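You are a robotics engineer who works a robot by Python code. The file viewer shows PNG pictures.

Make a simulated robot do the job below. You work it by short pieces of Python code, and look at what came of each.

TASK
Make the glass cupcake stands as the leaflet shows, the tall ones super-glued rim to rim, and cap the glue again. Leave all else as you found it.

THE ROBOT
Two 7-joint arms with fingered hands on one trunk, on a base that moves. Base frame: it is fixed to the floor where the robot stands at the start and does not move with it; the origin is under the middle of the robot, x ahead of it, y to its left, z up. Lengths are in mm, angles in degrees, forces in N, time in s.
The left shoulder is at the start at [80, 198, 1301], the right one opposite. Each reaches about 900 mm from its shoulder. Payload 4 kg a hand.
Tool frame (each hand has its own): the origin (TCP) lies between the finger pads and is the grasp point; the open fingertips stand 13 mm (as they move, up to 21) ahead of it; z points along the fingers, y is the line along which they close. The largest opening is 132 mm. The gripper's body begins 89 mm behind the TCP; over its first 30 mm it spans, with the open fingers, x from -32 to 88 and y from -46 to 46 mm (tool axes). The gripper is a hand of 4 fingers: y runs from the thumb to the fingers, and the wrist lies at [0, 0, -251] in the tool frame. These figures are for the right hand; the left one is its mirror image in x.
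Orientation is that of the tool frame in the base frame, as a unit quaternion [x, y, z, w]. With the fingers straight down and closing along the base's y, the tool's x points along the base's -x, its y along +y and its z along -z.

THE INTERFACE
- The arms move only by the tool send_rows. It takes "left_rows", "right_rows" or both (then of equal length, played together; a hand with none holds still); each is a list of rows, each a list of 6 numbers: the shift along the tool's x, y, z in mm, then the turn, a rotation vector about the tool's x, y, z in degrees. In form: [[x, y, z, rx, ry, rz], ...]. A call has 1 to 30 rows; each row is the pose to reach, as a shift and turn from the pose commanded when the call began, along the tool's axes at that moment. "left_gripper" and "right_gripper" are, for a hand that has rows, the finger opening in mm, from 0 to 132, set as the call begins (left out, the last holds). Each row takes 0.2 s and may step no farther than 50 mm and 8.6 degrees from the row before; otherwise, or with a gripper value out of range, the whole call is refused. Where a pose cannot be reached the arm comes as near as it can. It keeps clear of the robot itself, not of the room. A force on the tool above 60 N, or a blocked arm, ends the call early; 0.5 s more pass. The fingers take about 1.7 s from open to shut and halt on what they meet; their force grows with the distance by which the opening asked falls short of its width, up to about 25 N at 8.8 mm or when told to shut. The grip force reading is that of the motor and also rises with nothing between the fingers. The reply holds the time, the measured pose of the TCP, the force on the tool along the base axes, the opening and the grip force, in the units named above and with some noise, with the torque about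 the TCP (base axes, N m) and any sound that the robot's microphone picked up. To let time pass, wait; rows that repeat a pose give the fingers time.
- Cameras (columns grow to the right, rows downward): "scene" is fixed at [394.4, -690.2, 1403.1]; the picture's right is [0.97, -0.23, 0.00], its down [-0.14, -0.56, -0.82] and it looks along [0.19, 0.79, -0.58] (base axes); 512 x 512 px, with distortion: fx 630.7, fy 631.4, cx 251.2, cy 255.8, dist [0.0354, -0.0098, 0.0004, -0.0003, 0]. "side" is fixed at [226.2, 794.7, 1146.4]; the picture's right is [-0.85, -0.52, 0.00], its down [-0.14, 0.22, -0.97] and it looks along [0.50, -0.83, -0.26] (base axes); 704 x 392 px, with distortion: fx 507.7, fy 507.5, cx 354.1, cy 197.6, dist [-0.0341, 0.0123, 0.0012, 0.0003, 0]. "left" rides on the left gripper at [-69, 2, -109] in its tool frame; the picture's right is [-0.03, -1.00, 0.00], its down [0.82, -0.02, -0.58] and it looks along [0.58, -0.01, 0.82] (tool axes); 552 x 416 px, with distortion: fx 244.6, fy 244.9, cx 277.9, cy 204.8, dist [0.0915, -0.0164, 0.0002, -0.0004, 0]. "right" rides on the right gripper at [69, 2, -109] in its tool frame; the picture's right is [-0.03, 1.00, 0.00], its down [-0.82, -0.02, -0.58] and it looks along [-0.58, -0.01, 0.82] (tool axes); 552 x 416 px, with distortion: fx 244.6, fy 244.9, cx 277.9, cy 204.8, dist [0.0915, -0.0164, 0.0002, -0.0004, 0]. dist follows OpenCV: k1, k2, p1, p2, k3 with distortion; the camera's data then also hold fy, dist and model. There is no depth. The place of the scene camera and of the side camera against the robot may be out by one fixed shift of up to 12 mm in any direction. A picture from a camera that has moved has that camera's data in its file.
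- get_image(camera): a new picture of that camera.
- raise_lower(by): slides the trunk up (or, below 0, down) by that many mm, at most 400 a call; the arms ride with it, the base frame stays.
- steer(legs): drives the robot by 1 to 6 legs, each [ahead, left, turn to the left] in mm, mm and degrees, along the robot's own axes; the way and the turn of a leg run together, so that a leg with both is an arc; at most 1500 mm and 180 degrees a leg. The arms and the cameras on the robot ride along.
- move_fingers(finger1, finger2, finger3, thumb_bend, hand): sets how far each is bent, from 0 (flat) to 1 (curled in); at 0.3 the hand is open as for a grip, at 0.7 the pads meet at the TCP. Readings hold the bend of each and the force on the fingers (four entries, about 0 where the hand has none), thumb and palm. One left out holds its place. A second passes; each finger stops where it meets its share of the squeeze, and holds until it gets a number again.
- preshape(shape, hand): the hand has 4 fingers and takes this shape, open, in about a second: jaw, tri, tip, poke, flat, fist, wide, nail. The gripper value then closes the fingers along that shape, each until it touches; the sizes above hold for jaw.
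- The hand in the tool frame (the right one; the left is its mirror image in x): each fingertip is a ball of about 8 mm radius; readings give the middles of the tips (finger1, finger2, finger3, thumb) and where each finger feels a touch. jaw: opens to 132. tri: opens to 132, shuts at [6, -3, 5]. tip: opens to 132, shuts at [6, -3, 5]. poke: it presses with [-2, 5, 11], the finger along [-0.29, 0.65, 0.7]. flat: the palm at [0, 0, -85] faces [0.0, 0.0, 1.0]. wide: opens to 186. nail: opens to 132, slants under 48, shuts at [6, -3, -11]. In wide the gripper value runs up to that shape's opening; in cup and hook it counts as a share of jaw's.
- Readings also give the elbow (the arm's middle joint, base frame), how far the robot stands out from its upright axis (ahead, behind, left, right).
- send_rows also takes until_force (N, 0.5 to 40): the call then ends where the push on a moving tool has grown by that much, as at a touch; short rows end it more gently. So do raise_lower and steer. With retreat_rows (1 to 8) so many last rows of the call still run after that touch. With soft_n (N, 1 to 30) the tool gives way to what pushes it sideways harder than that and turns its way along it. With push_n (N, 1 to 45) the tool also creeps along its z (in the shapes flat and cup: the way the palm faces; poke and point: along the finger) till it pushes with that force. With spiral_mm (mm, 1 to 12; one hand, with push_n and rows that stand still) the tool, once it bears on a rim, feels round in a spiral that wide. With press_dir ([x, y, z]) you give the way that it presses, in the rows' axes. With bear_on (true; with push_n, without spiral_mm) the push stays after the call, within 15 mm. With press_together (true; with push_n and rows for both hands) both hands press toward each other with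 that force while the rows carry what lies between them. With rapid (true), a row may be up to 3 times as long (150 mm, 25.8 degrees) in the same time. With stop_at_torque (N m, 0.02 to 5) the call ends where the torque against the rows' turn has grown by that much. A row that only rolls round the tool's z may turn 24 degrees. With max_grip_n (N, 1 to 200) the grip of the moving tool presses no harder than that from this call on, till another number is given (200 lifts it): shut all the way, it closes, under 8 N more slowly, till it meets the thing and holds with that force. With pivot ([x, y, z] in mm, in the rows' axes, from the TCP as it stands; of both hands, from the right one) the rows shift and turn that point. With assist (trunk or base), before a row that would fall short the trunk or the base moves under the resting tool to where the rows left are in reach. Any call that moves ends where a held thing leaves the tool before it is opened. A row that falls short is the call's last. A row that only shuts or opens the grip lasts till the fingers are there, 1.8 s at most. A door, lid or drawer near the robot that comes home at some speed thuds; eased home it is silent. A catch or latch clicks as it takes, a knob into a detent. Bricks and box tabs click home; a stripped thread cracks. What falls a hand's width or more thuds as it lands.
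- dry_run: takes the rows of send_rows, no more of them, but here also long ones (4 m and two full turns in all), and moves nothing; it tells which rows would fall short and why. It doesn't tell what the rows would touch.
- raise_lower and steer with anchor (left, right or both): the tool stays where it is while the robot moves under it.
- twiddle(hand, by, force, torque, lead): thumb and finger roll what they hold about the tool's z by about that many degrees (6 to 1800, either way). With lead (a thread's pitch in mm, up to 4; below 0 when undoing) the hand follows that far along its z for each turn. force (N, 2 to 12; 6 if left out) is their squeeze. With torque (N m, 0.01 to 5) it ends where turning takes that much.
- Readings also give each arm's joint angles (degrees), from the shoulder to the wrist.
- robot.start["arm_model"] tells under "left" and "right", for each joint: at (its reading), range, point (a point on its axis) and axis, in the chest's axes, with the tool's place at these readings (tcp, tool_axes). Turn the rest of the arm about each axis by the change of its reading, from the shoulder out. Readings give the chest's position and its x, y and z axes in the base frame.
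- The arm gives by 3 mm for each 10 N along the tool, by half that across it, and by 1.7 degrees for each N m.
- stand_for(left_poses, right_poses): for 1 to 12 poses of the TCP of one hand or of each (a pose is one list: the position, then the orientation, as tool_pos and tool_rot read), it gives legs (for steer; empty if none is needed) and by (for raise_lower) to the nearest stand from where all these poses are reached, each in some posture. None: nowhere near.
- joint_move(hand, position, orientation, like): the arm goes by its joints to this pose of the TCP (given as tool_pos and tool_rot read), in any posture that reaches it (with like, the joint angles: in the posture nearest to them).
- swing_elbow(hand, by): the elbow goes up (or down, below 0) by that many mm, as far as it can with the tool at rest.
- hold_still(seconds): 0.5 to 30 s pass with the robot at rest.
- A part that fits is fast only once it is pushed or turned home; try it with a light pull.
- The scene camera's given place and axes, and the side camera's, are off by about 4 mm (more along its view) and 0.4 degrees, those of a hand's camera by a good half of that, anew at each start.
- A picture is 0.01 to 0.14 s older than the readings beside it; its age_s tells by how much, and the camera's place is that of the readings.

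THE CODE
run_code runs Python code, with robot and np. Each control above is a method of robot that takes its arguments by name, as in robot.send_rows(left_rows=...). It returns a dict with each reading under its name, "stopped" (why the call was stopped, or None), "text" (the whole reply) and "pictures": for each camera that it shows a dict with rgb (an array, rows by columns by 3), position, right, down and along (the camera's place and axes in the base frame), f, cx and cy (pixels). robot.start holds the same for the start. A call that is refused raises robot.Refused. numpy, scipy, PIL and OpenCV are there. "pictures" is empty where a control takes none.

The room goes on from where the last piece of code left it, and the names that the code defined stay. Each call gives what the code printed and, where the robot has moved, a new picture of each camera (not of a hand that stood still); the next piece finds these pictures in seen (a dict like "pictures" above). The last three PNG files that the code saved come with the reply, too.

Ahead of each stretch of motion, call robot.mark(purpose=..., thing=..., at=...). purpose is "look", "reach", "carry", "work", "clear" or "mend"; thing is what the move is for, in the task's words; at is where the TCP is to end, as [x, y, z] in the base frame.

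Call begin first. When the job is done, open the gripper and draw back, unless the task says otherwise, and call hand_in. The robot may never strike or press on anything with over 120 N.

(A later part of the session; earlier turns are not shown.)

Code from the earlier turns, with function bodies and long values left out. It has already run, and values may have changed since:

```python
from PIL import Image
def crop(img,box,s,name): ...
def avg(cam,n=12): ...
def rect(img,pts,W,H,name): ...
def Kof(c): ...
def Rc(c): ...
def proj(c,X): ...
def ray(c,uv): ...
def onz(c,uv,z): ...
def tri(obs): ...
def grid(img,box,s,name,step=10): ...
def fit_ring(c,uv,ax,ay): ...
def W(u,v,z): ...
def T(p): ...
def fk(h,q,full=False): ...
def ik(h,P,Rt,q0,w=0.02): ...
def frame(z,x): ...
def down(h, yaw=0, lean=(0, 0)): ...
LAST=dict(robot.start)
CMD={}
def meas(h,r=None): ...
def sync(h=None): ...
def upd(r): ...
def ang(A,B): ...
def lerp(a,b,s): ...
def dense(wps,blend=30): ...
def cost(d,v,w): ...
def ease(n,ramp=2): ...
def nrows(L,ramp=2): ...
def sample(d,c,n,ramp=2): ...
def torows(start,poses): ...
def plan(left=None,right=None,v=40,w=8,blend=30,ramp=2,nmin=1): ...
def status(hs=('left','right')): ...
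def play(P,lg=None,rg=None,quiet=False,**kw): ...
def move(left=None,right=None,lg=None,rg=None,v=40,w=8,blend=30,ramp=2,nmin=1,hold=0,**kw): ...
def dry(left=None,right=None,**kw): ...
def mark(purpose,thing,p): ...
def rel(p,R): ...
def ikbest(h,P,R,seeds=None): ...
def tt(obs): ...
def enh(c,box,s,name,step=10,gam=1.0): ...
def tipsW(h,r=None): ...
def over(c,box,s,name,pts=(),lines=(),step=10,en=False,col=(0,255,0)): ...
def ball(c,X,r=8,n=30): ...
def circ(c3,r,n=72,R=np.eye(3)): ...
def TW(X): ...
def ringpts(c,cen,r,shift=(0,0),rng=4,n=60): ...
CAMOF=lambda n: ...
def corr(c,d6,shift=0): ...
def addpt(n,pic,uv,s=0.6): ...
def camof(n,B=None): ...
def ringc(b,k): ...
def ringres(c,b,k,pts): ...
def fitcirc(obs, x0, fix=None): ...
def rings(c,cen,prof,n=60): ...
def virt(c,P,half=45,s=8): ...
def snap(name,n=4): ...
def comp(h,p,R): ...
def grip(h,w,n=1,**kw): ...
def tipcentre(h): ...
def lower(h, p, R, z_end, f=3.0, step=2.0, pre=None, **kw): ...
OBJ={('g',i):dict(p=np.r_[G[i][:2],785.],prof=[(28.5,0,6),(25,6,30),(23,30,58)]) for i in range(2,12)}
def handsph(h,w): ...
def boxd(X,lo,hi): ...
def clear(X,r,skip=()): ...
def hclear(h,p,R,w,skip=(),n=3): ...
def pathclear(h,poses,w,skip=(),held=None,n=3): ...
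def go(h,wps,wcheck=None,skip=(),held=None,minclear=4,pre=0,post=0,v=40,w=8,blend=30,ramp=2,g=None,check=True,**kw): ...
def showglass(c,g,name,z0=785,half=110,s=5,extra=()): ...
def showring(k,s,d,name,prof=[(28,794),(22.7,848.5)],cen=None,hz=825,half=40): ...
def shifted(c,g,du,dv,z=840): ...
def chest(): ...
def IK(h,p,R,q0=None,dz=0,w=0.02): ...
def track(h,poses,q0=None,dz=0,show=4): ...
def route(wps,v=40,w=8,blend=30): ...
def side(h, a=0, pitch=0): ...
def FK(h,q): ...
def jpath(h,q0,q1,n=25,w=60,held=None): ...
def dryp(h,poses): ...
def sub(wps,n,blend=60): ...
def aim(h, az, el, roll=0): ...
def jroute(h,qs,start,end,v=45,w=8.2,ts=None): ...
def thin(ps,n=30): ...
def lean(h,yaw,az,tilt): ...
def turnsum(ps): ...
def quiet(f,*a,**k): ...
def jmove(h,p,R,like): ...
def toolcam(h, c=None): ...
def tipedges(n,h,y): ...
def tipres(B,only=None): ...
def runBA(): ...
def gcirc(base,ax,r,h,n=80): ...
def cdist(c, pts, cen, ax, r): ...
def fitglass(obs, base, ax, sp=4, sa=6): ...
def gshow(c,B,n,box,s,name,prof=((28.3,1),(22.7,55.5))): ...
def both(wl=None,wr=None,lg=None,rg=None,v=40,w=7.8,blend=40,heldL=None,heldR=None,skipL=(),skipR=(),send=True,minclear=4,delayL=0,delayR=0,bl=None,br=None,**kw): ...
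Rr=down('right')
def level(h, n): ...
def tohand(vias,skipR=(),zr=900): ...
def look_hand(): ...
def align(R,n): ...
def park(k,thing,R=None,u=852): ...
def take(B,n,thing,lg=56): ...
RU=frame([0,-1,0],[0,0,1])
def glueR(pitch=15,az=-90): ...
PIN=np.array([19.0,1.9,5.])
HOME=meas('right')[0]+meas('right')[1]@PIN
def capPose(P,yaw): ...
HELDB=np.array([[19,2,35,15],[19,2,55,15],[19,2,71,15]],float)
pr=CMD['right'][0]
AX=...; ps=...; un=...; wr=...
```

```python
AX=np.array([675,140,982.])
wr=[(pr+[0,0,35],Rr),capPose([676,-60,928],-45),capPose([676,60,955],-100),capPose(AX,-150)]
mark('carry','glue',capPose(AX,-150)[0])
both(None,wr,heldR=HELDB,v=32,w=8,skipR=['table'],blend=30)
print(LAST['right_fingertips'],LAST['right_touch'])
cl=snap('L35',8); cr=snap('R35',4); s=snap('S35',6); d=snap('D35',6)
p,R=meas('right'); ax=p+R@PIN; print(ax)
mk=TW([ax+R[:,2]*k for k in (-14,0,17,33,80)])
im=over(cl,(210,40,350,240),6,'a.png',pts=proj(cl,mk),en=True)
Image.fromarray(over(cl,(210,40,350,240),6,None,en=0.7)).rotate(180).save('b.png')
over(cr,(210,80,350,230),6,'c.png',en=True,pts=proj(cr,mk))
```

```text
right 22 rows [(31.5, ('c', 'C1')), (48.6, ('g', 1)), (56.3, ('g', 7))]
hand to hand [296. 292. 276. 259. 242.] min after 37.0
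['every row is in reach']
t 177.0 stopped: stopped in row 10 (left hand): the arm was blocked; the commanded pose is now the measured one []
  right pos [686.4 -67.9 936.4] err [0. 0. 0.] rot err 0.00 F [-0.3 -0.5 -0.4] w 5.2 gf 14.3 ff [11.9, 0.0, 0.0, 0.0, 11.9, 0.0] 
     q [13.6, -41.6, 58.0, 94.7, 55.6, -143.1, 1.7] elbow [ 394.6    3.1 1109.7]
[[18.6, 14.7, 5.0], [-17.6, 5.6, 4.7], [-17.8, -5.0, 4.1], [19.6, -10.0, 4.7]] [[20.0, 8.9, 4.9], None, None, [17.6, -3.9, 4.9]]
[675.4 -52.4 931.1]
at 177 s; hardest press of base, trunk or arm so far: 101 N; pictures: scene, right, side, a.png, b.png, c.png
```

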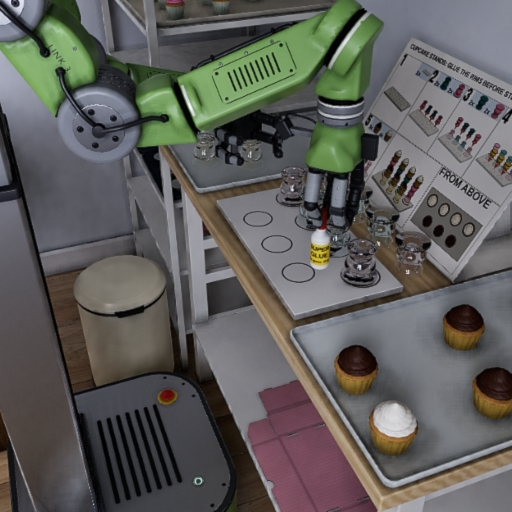

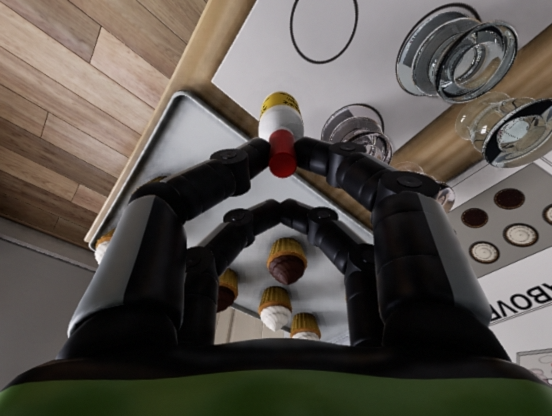

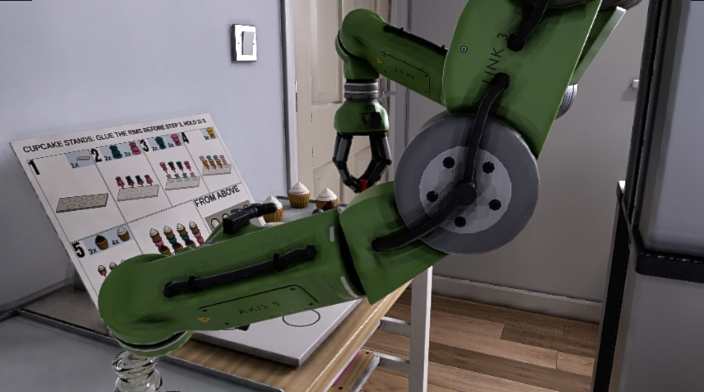

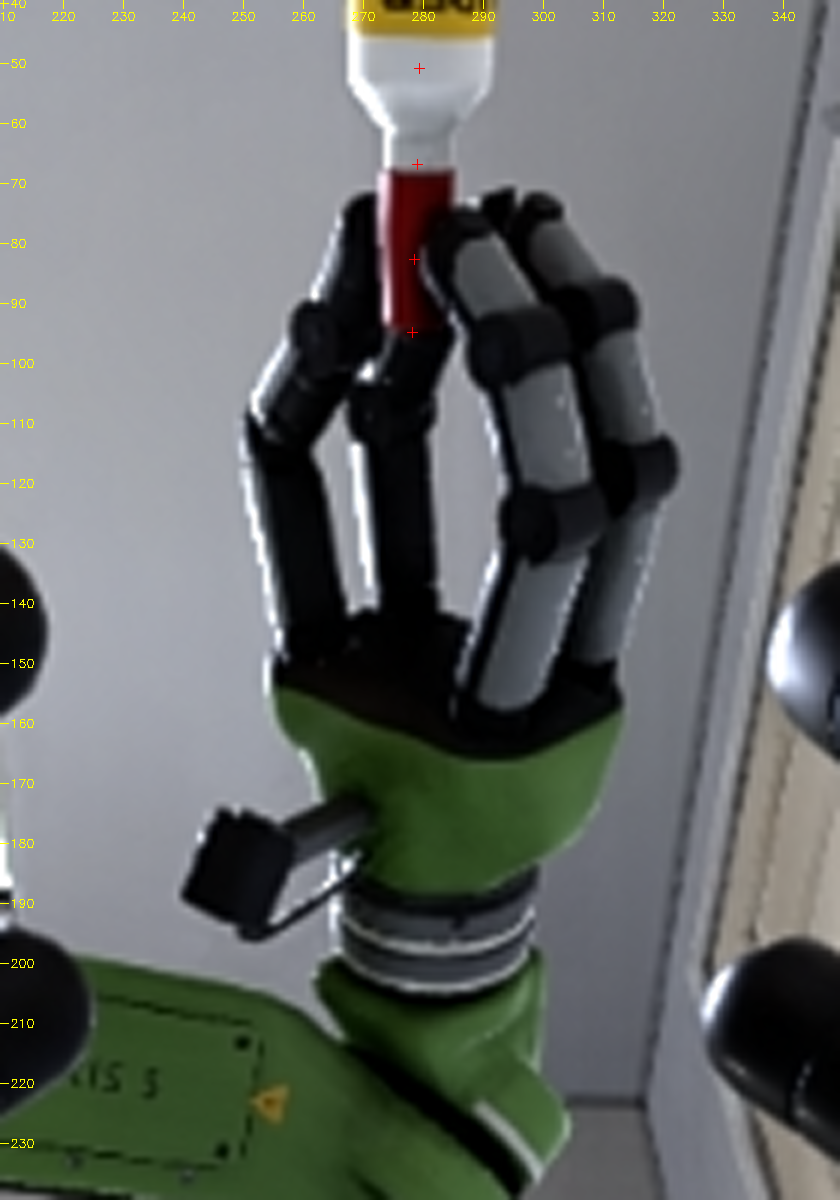

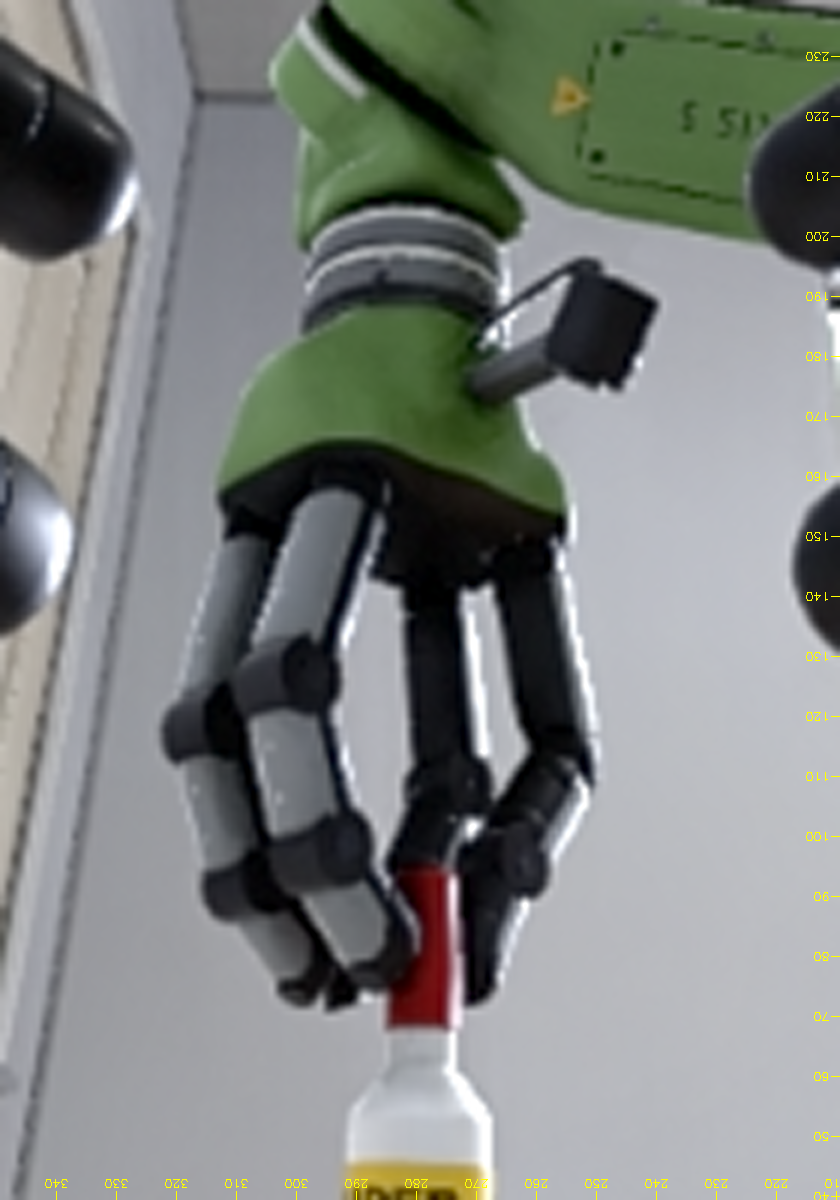

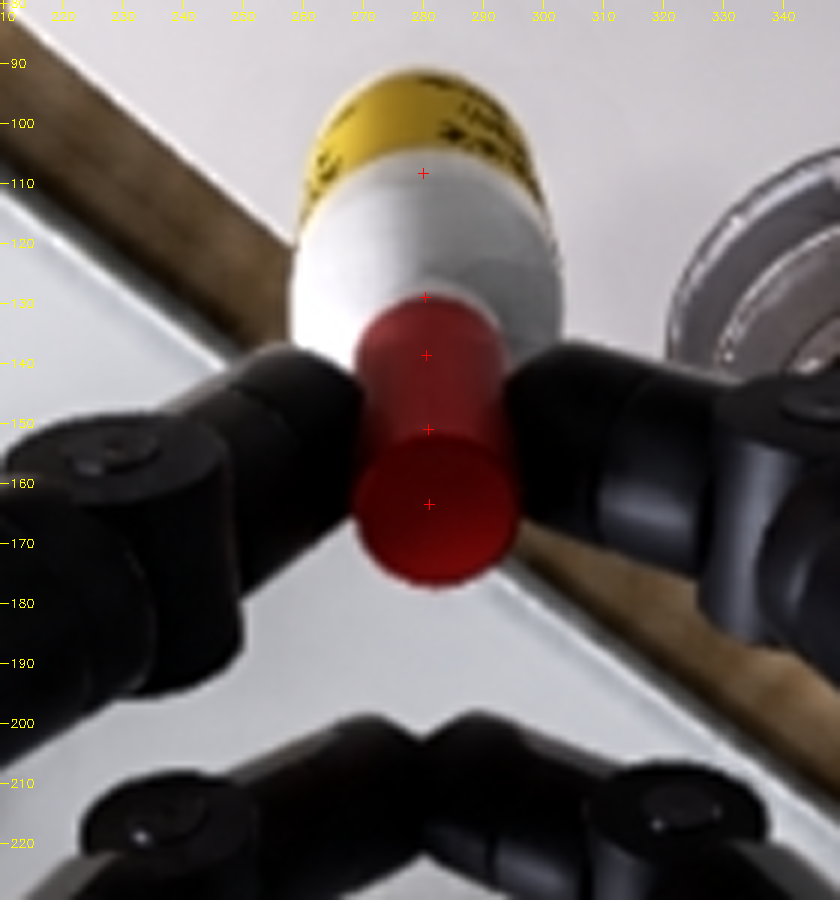

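```python
print(LAST['text']); status()
for h in ('left','right'):
    c,A=chest(); P_,R_,pts=fk(h,LAST[h+'_joint angles'],True); print(h,'\n',pts)
s=camof('S35'); d=camof('D35')
over(s,(0,0,300,260),4,'a.png',en=0.7); over(d,(60,0,704,392),2,'b.png',en=0.6,step=50)
Image.fromarray(over(camof('L35'),(0,0,552,416),2,None,en=0.6,step=50)).rotate(180).save('c.png')
```

```text
t: 177.0
left_tool_pos: [644.3, 278.8, 936.3]
left_tool_rot: [0.527, -0.468, 0.531, 0.47]
left_contact_force: [0.3, -0.2, 0.1]
left_wrist_torque: [-0.01, 0.0, 0.01]
left_width: 56.9
left_gripper_force: 0.0
left_shape: jaw
left_bend: [0.53, 0.53, 0.53, 0.52]
left_finger forces: [0.1, 0.0, 0.0, 0.1, 0.1, 0.0]
left_fingertips: [[-17.3, 36.6, 5.0], [17.6, 35.5, 5.2], [17.8, -35.2, 4.6], [-17.9, -35.6, 5.1]]
left_joint angles: [11.5, -22.6, 26.6, 66.6, 131.5, -127.0, -154.7]
left_elbow: [354.0, 437.7, 1069.3]
right_tool_pos: [689.5, 19.5, 936.4]
right_tool_rot: [0.356, 0.935, -0.005, 0.006]
right_contact_force: [-0.2, -0.5, -0.4]
right_wrist_torque: [-0.01, 0.01, 0.0]
right_width: 5.2
right_gripper_force: 14.3
right_shape: tip
right_bend: [0.67, 0.71, 0.71, 0.68]
right_finger forces: [11.9, 0.0, 0.0, 0.0, 11.9, 0.0]
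right_fingertips: [[18.6, 14.7, 5.0], [-17.6, 5.6, 4.7], [-17.8, -5.0, 4.1], [19.6, -10.0, 4.7]]
right_touch: [[20.0, 8.9, 4.9], -, -, [17.6, -3.9, 4.9]]
right_joint angles: [13.6, -41.6, 58.0, 94.7, 55.6, -143.1, 1.7]
right_elbow: [391.0, 53.0, 1109.7]
right joints allow a turn about the tool's z of: [0.0, -190.0]
the right upper arm leant on something, up to 107 N
trunk travel left (down, up): [-798.0, 42.0]
robot x, y, heading: [316.3, 231.7, 7.9]
stands out: [403.0, 275.0, 304.0, 322.0]
chest position: [315.7, 236.2, 1388.0]
chest axes: [[0.9913, 0.1318, -0.0008], [-0.1318, 0.9913, 0.0001], [0.0008, 0.0, 1.0]]
hardest press of base, trunk or arm so far: 101 N
stops so far: 1
stopped in row 10 (left hand): the arm was blocked; the commanded pose is now the measured one
t 177.0 stopped: stopped in row 10 (left hand): the arm was blocked; the commanded pose is now the measured one []
  left pos [674.4 195.  936.3] err [2.4 0.  4.3] rot err 0.53 F [ 0.3 -0.2  0.1] w 56.9 gf 0.0 ff [0.1, 0.0, 0.0, 0.1, 0.1, 0.0] 
     q [11.5, -22.6, 26.6, 66.6, 131.5, -127.0, -154.7] elbow [ 406.5  389.4 1069.3]
  right pos [686.4 -67.9 936.4] err [0. 0. 0.] rot err 0.00 F [-0.3 -0.5 -0.4] w 5.2 gf 14.3 ff [11.9, 0.0, 0.0, 0.0, 11.9, 0.0] 
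     q [13.6, -41.6, 58.0, 94.7, 55.6, -143.1, 1.7] elbow [ 394.6    3.1 1109.7]
left 
 [[  78.6  197.9  100.2]
 [  78.7  197.9    0.2]
 [  15.6  184.9 -155. ]
 [  62.5  194.5 -319.9]
 [ 141.1  210.4 -386.2]
 [ 333.   249.4 -455. ]
 [ 332.2  179.4 -454.3]]
right 
 [[  78.6 -197.1  100.3]
 [  78.7 -197.1    0.3]
 [ -29.6 -171.  -125.4]
 [  50.3 -190.3 -276.3]
 [ 151.4 -214.8 -274.6]
 [ 339.5 -260.3 -199.8]
 [ 340.2 -261.2 -269.8]]
at 177 s; hardest press of base, trunk or arm so far: 101 N; pictures: a.png, b.png, c.png
```

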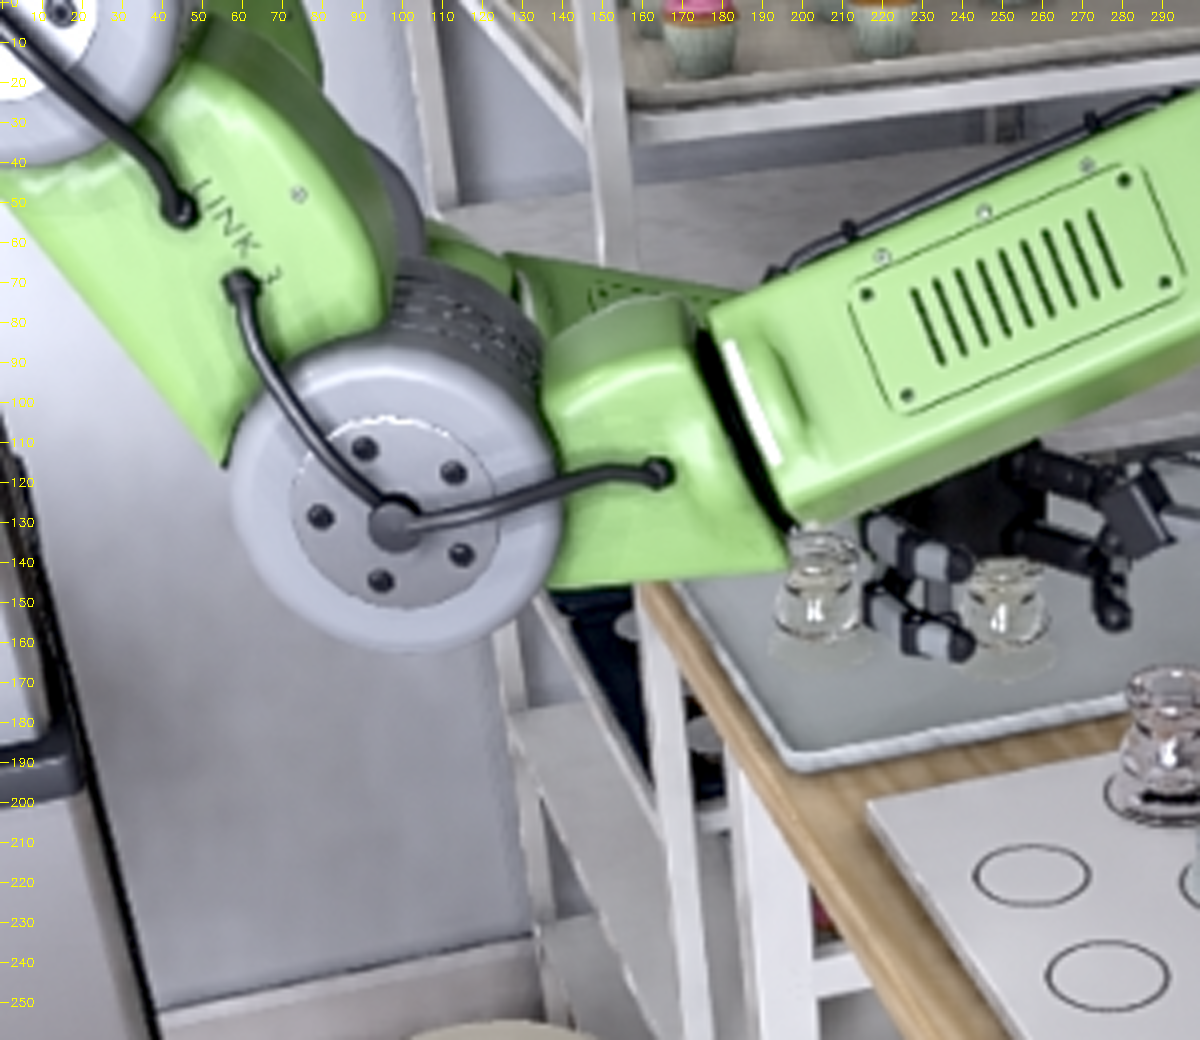

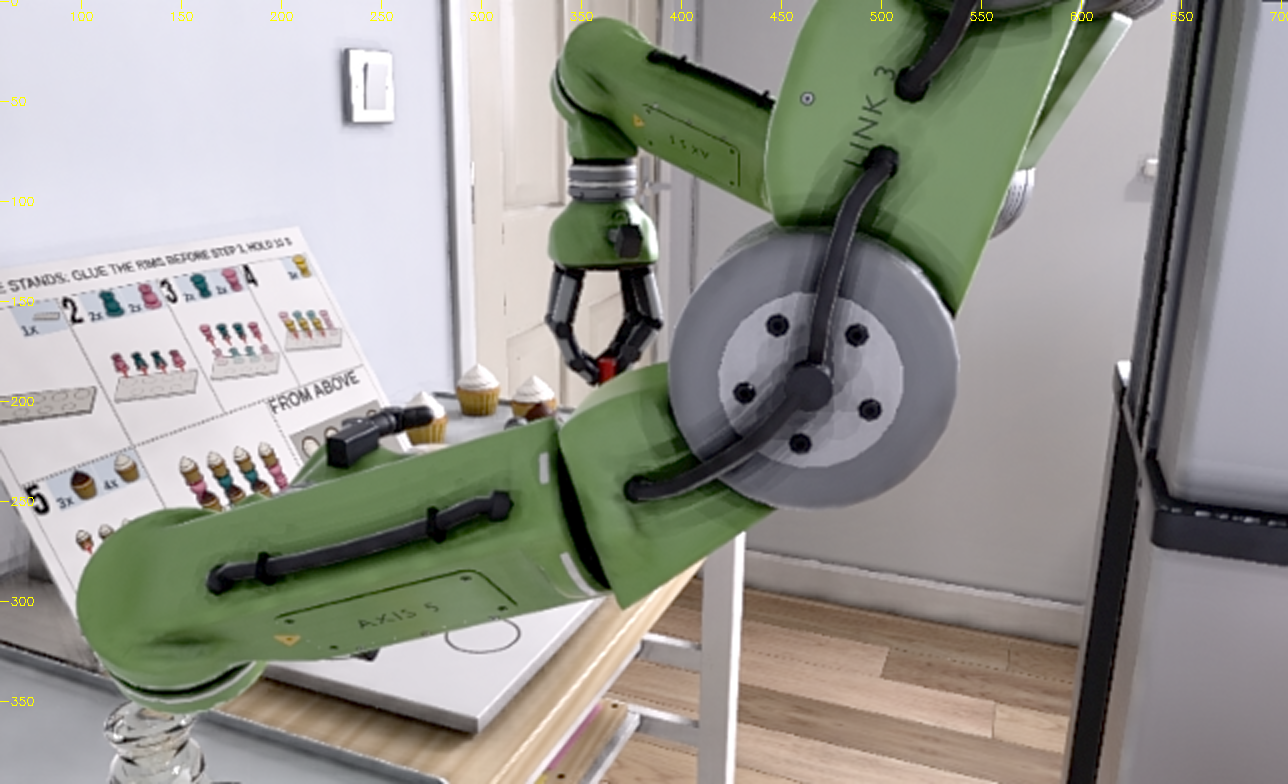

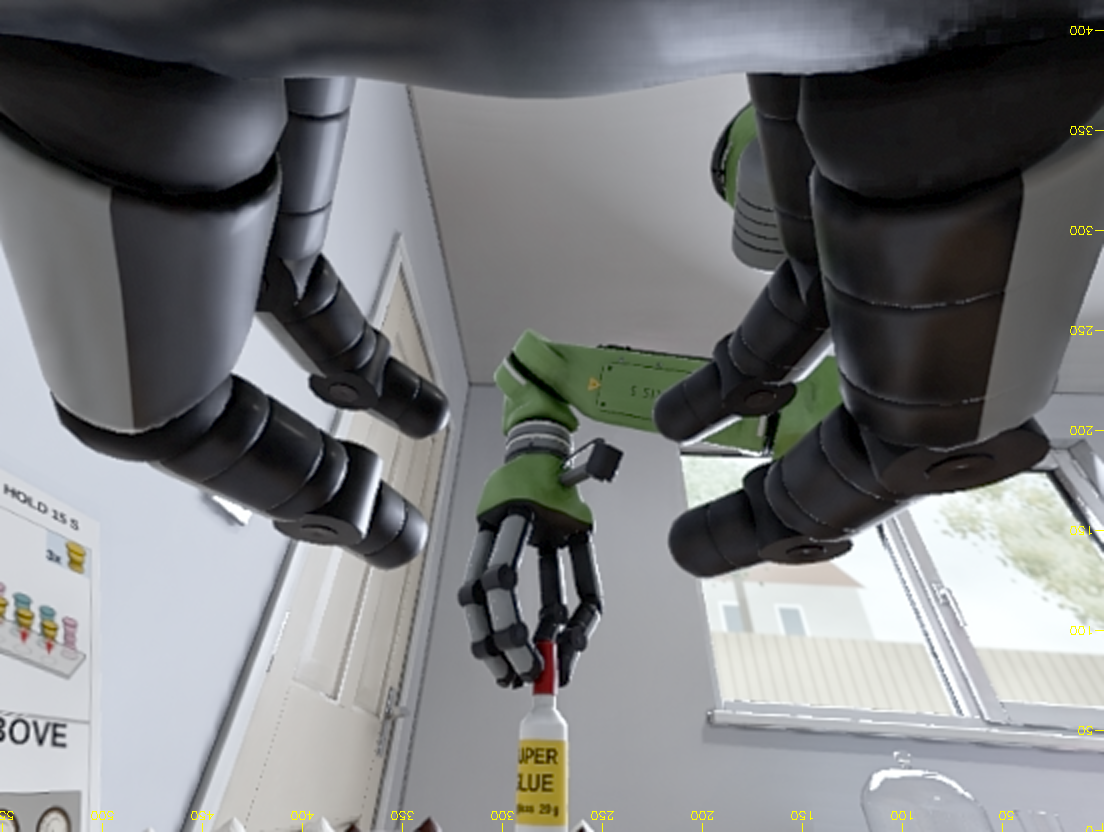

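```python
def j3(h,q):
    p=fk(h,q,True)[2][2]; return np.array([p[0],abs(p[1])])
def selfgap(h,Q):
    # >0: the third joint's housing is farther from the column than at the touch (x -30, |y| 171)
    o=np.array([j3(h,q) for q in Q]); return np.maximum(o[:,0]+30,o[:,1]-171)
q=np.array(LAST['right_joint angles']); pr,Rr_=CMD['right']
for name,wr in [('a',[(pr+[22,10,-6],Rr_),(pr+[22,150,5],Rr_),capPose([685,125,960],-90),capPose(AX,-150)]),
                ('b',[(pr+[22,10,-6],down('right',-35)),((708,110,945),down('right',-35)),capPose(AX+[5,5,-10],-80),capPose(AX,-150)])]:
    ps=route([CMD['right']]+wr,v=30,w=8); Q=track('right',ps,show=7); print(name,np.round(selfgap('right',Q)),pathclear('right',ps,15,held=HELDB),dryp('right',thin(ps))[:100])
un=[capPose(AX,y) for y in np.linspace(-150,150,38)[1:]]
Q2=track('right',un,q0=Q[-1],show=5); print(np.round(selfgap('right',Q2)))
```

```text
right max err [0. 0.] max step [ 5.9  2.2  3.3  2.1  0.6  0.8 10.6]
     [  12.4  -39.8   57.9   92.7   55.3 -142.8    2.7]
     [  -2.6  -40.2   61.2   89.1   54.4 -141.8   16.9]
     [ -17.8  -41.7   68.1   83.3   54.3 -141.5   39.6]
     [ -20.9  -48.1   76.2   81.    54.1 -140.5   65.5]
     [ -23.8  -53.9   83.2   78.8   52.9 -138.5   90.4]
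     [ -26.6  -59.    89.5   76.5   51.3 -136.3  114.9]
     [ -29.5  -63.7   95.    74.7   50.1 -134.5  139.8]
a [  4.  10.  20.  31.  42.  53.  60.  64.  67.  71.  75.  78.  81.  84.  88.  91.  94.  97. 100. 100.] [(27.4, ('g', 1)), (28.0, ('g', 7)), (43.3, ('g', 6))] every row is in reach
right max err [0. 0.] max step [5.9 2.3 3.3 2.9 0.8 1.1 9.4]
     [  13.1  -40.4   57.7   93.8   56.  -143.5   -0.1]
     [   1.7  -38.2   58.3   90.8   57.1 -144.1    0.6]
     [ -20.9  -38.6   66.3   82.9   56.6 -143.5   26.7]
     [ -25.   -47.6   78.8   79.1   56.  -142.7   62. ]
     [ -26.8  -53.4   85.4   77.    54.2 -140.3   85.7]
     [ -28.3  -60.    92.    74.8   51.2 -136.1  115.9]
     [ -29.5  -63.7   95.    74.7   50.1 -134.5  139.8]
b [  3.   7.  13.  23.  34.  45.  55.  64.  68.  72.  75.  79.  82.  85.  87.  89.  91.  93.  95.  97.  99. 100. 100.] [(30.6, ('g', 1)), (33.4, ('g', 7)), (39.7, ('g', 6))] every row is in reach
right max err [0. 0.] max step [0.6 1.7 1.6 1.  1.8 2.  8.3]
     [ -28.9  -62.4   93.2   76.    51.1 -136.   132.2]
     [ -25.4  -48.7   79.6   82.2   61.  -149.    65.7]
     [ -27.3  -35.6   66.8   86.9   74.3 -164.     7.9]
     [ -31.5  -36.1   66.9   87.3   74.3 -164.   -60.9]
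     [ -32.6  -41.1   67.2   91.9   74.3 -164.  -132.7]
[98. 96. 94. 92. 90. 88. 86. 84. 82. 80. 79. 77. 76. 75. 74. 73. 72. 71. 71. 72. 72. 73. 73. 74. 75. 76. 77. 78. 79. 80. 81. 82. 83. 84. 85. 85. 86.]
at 177 s; hardest press of base, trunk or arm so far: 101 N; pictures: scene, side
```

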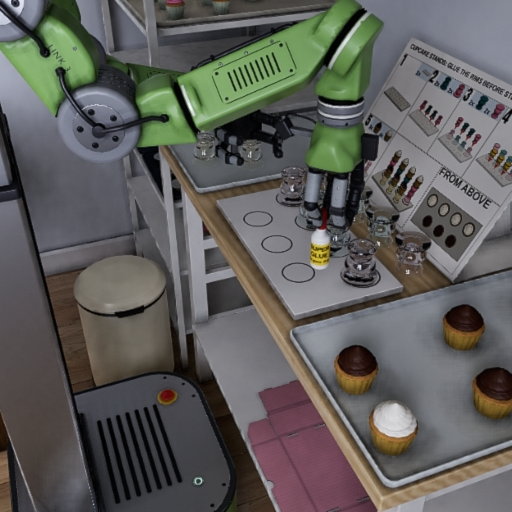

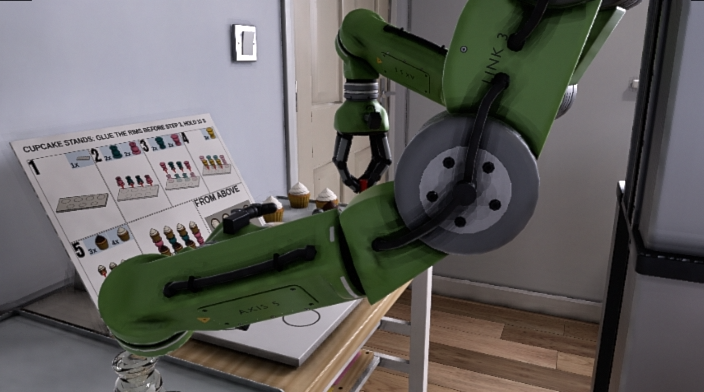

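```python
def both(wl=None,wr=None,lg=None,rg=None,v=40,w=7.8,blend=40,heldL=None,heldR=None,skipL=(),skipR=(),send=True,minclear=4,delayL=0,delayR=0,bl=None,br=None,mingap=22,**kw):
    D={}
    for h,wp,b,dl in (('left',wl,bl,delayL),('right',wr,br,delayR)):
        if wp is not None:
            d=dense([CMD[h]]+list(wp),b or blend); c=cost(d,v,w); D[h]=(d,c,dl)
    n=max(nrows(c[-1])+dl for d,c,dl in D.values())
    P={h:[CMD[h]]*dl+sample(d,c,n-dl) for h,(d,c,dl) in D.items()}
    ok=True; wd={'left':lg if lg is not None else LAST['left_width'],'right':rg if rg is not None else LAST['right_width']}
    for h in P:
        cl=pathclear(h,P[h],wd[h],skipL if h=='left' else skipR,heldL if h=='left' else heldR); Q=quiet(track,h,P[h]); sg=selfgap(h,Q)
        print(h,n,'rows',cl,'column gap',round(sg.min()),'end q',np.round(Q[-1])); ok&=cl[0][0]>=minclear and sg.min()>=mingap
    dm=[]
    for i in range(n):
        X=[]
        for h,hd in(('left',heldL),('right',heldR)):
            p,R=P[h][i] if h in P else CMD[h]; S=handsph(h,wd[h]); S=S if hd is None else np.vstack([S,hd]); X.append((p+S[:,:3]@R.T,S[:,3]))
        dm.append((np.linalg.norm(X[0][0][:,None]-X[1][0][None],axis=2)-X[0][1][:,None]-X[1][1][None]).min())
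    print('hand to hand',np.round(dm[:5]),'min after',np.round(min(dm[min(4,n-1):])))
    txt=robot.dry_run(**{h+'_rows':torows(CMD[h],thin(P[h])) for h in P})['text']; txt=[l for l in txt.split('\n') if 'fingertips' not in l]; print(txt)
    ok&='every row' in txt[0]
    if send:
        assert ok
        r=play(P,lg,rg,**kw); print([l for l in r['text'].split('\n') if 'leant' in l]); return r
    return P
sync('left')
wr=[(pr+[26,4,-4],down('right',-33)),((712,110,945),down('right',-35)),capPose(AX+[5,5,-10],-75),capPose(AX,-125)]
mark('mend','glue',capPose(AX,-125)[0])
both(None,wr,heldR=HELDB,v=26,w=8,blend=14,mingap=0)
print(LAST['right_fingertips'],LAST['right_touch'],selfgap('right',[LAST['right_joint angles']]))
cl=snap('L36',8); cr=snap('R36',4)
p,R=meas('right'); ax=p+R@PIN; print(ax)
mk=TW([ax+R[:,2]*k for k in (-14,0,17,33,80)])
im=over(cl,(200,60,360,280),5,'a.png',pts=proj(cl,mk),en=True)
Image.fromarray(over(cl,(200,60,360,280),5,None,en=0.7)).rotate(180).save('b.png')
over(cr,(210,80,350,230),6,'c.png',en=True,pts=proj(cr,mk))
```

```text
right 22 rows [(27.2, ('g', 1)), (29.3, ('g', 7)), (36.5, ('g', 6))] column gap 3 end q [ -28.  -62.   93.   76.   52. -137.  115.]
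hand to hand [194. 195. 187. 162. 137.] min after 28.0
['every row is in reach']
t 182.0 stopped: None []
  right pos [662.  124.  985.8] err [-0.5 -1.5 -1.2] rot err 0.46 F [0.3 0.2 0.1] w 5.2 gf 13.8 ff [12.3, 0.0, 0.1, 0.1, 12.2, 0.0] 
     q [-27.7, -57.5, 86.7, 80.9, 56.2, -142.8, 118.7] elbow [ 395.7  -16.4 1168. ]
[]
[[17.6, 14.1, 5.1], [-17.6, 5.6, 4.7], [-17.8, -5.0, 4.1], [19.6, -10.0, 4.7]] [[19.1, 7.7, 5.1], None, None, [18.8, -5.1, 4.6]] [92.1]
[674.3 138.6 980.7]
at 182 s; hardest press of base, trunk or arm so far: 101 N; pictures: scene, right, side, a.png, b.png, c.png
```

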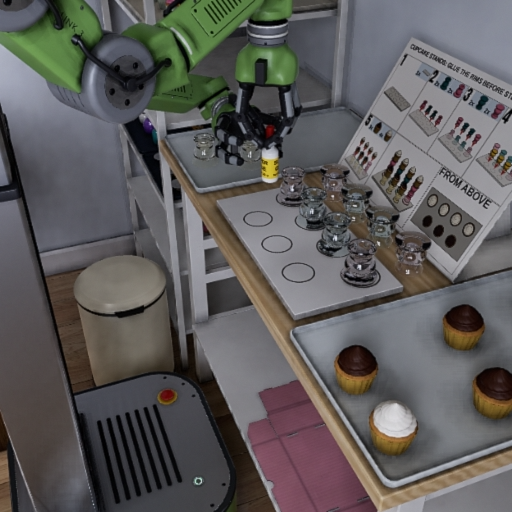

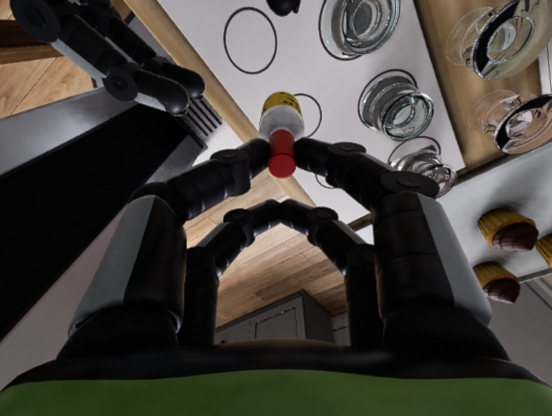

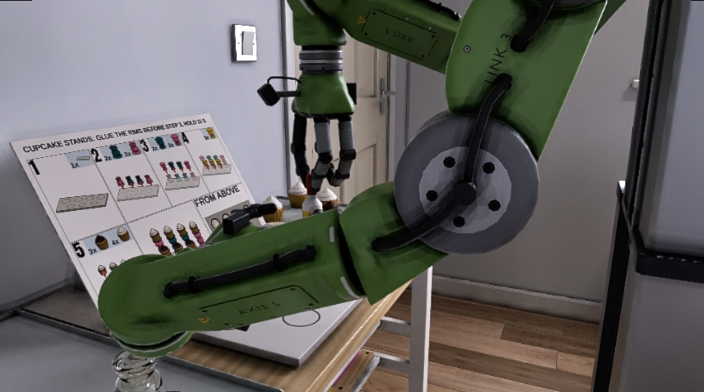

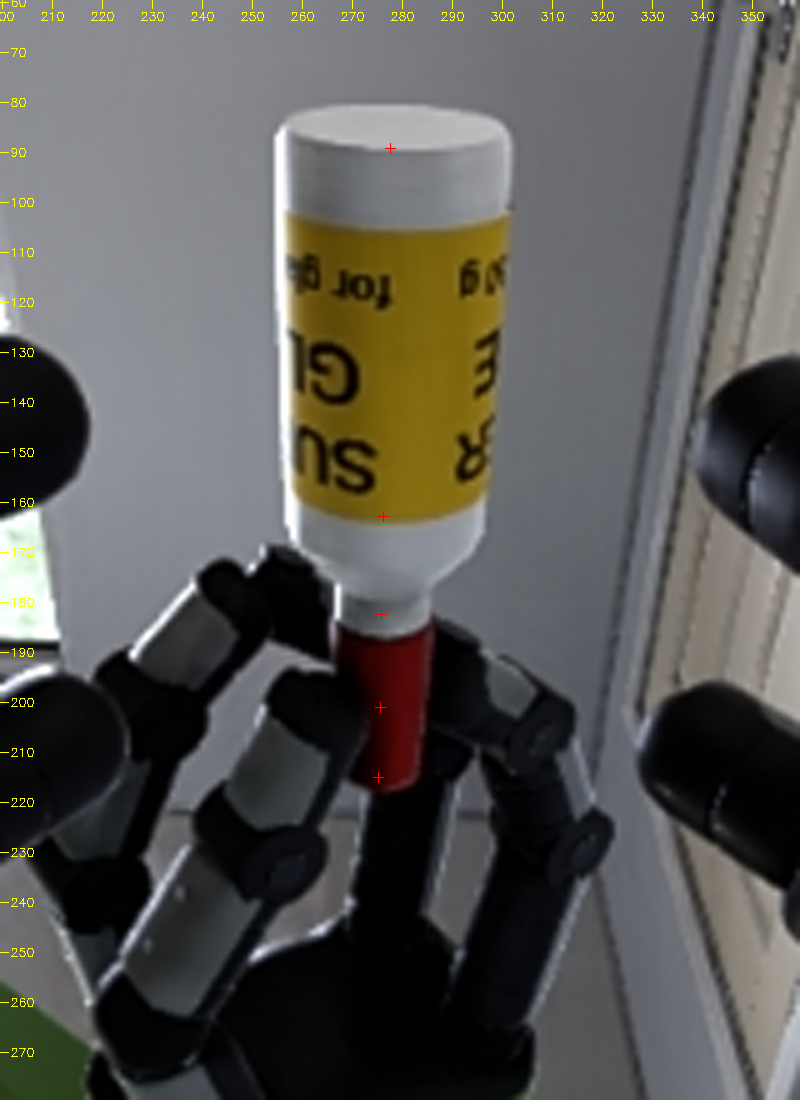

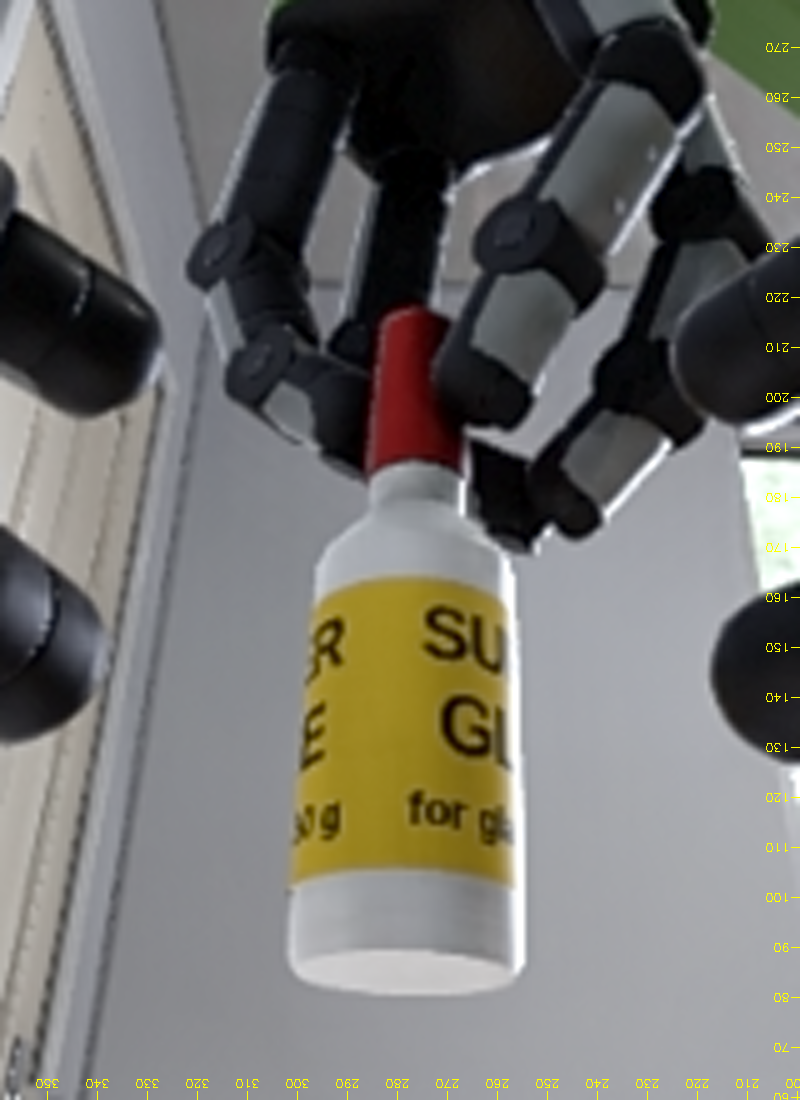

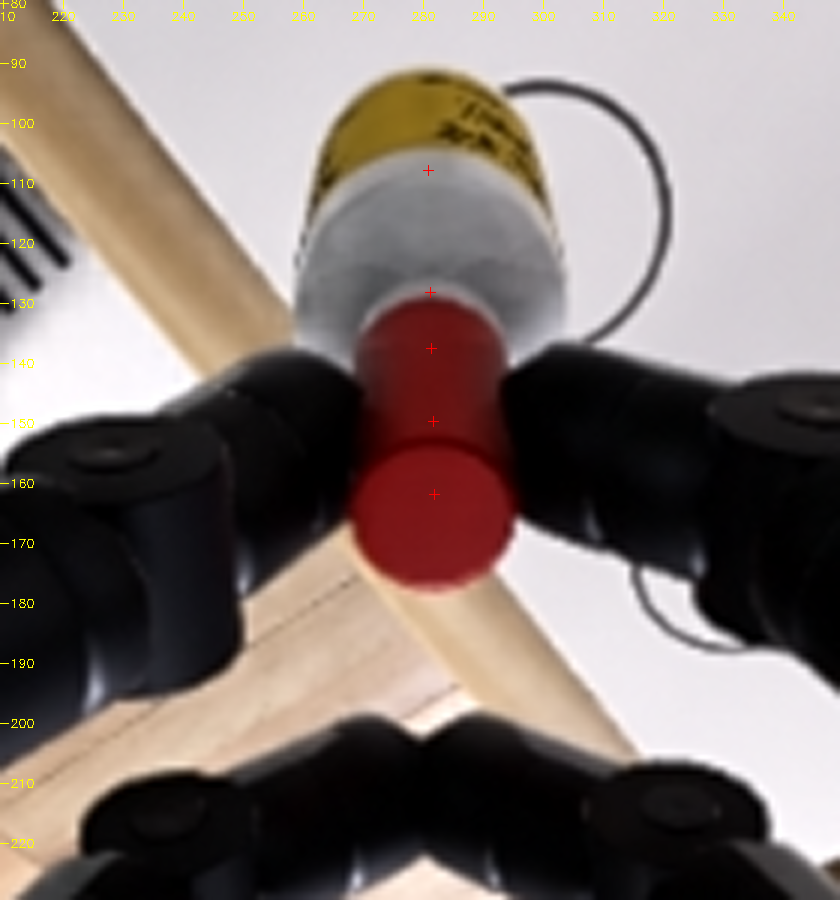

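```python
tg=np.array([ax[0]+0.5,ax[1]+5,ax[2]-56.5])
mark('reach','glue',tg)
go('left',[comp('left',tg,RU)],v=16,wcheck=56)
grip('left',14,n=3,max_grip_n=8); print(LAST['left_touch']); status(('right',)); print(LAST['right_wrist_torque'],LAST['left_wrist_torque'],LAST['right_fingertips'])
cl=snap('L37',6); cr=snap('R37',4)
over(cl,(200,80,360,310),5,'a.png',en=0.7); over(cr,(190,50,370,230),5,'b.png',en=0.7)
```

```text
6 rows; clearance [(24.5, ('g', 2)), (28.5, ('g', 4)), (38.9, 'table')] | every row is in reach
t 183.7 stopped: None []
  left pos [675.1 141.8 922.9] err [ 0.1 -1.4 -1.7] rot err 0.35 F [ 0.2 -0.3 -0.7] w 56.9 gf 0.0 ff [0.0, 0.1, 0.0, 0.1, 0.0, 0.0] 
     q [-0.2, -22.8, 26.9, 65.2, 125.5, -110.3, -165.0] elbow [ 401.7  390.1 1065.1]
t 185.4 stopped: None []
  left pos [675.1 141.7 922.8] err [ 0.  -1.5 -1.8] rot err 0.24 F [-0.7 -0.9  0.1] w 26.5 gf 7.9 ff [5.6, 6.1, 5.3, 0.0, 6.0, 0.0] 
     q [-0.2, -22.9, 26.9, 65.3, 125.3, -110.2, -165.0] elbow [ 401.7  390.1 1065.1]
   tips [[-18.2, 18.6, 4.8], [17.6, 21.0, 3.6], [18.2, -19.0, 4.5], [-18.3, -18.7, 5.2]]
[[-17.5, 14.4, 2.6], [18.2, 14.2, 3.2], [18.1, -13.3, 3.8], [-18.0, -14.1, 4.3]]
t 185.4 stopped: None []
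  right pos [662.5 124.9 986.1] err [-0.  -0.7 -0.9] rot err 0.56 F [ 1.3  0.3 -0.8] w 5.2 gf 13.7 ff [12.3, 0.0, 0.1, 0.0, 12.6, 0.1] 
     q [-27.8, -57.6, 86.9, 80.9, 56.2, -142.9, 118.7] elbow [ 399.9  -15.3 1168.7]
[0.01, 0.02, 0.0] [0.05, 0.04, 0.04] [[17.6, 14.1, 5.1], [-17.6, 5.6, 4.7], [-17.8, -5.0, 4.1], [19.6, -10.0, 4.7]]
at 185 s; hardest press of base, trunk or arm so far: 101 N; pictures: scene, left, side, a.png, b.png
```

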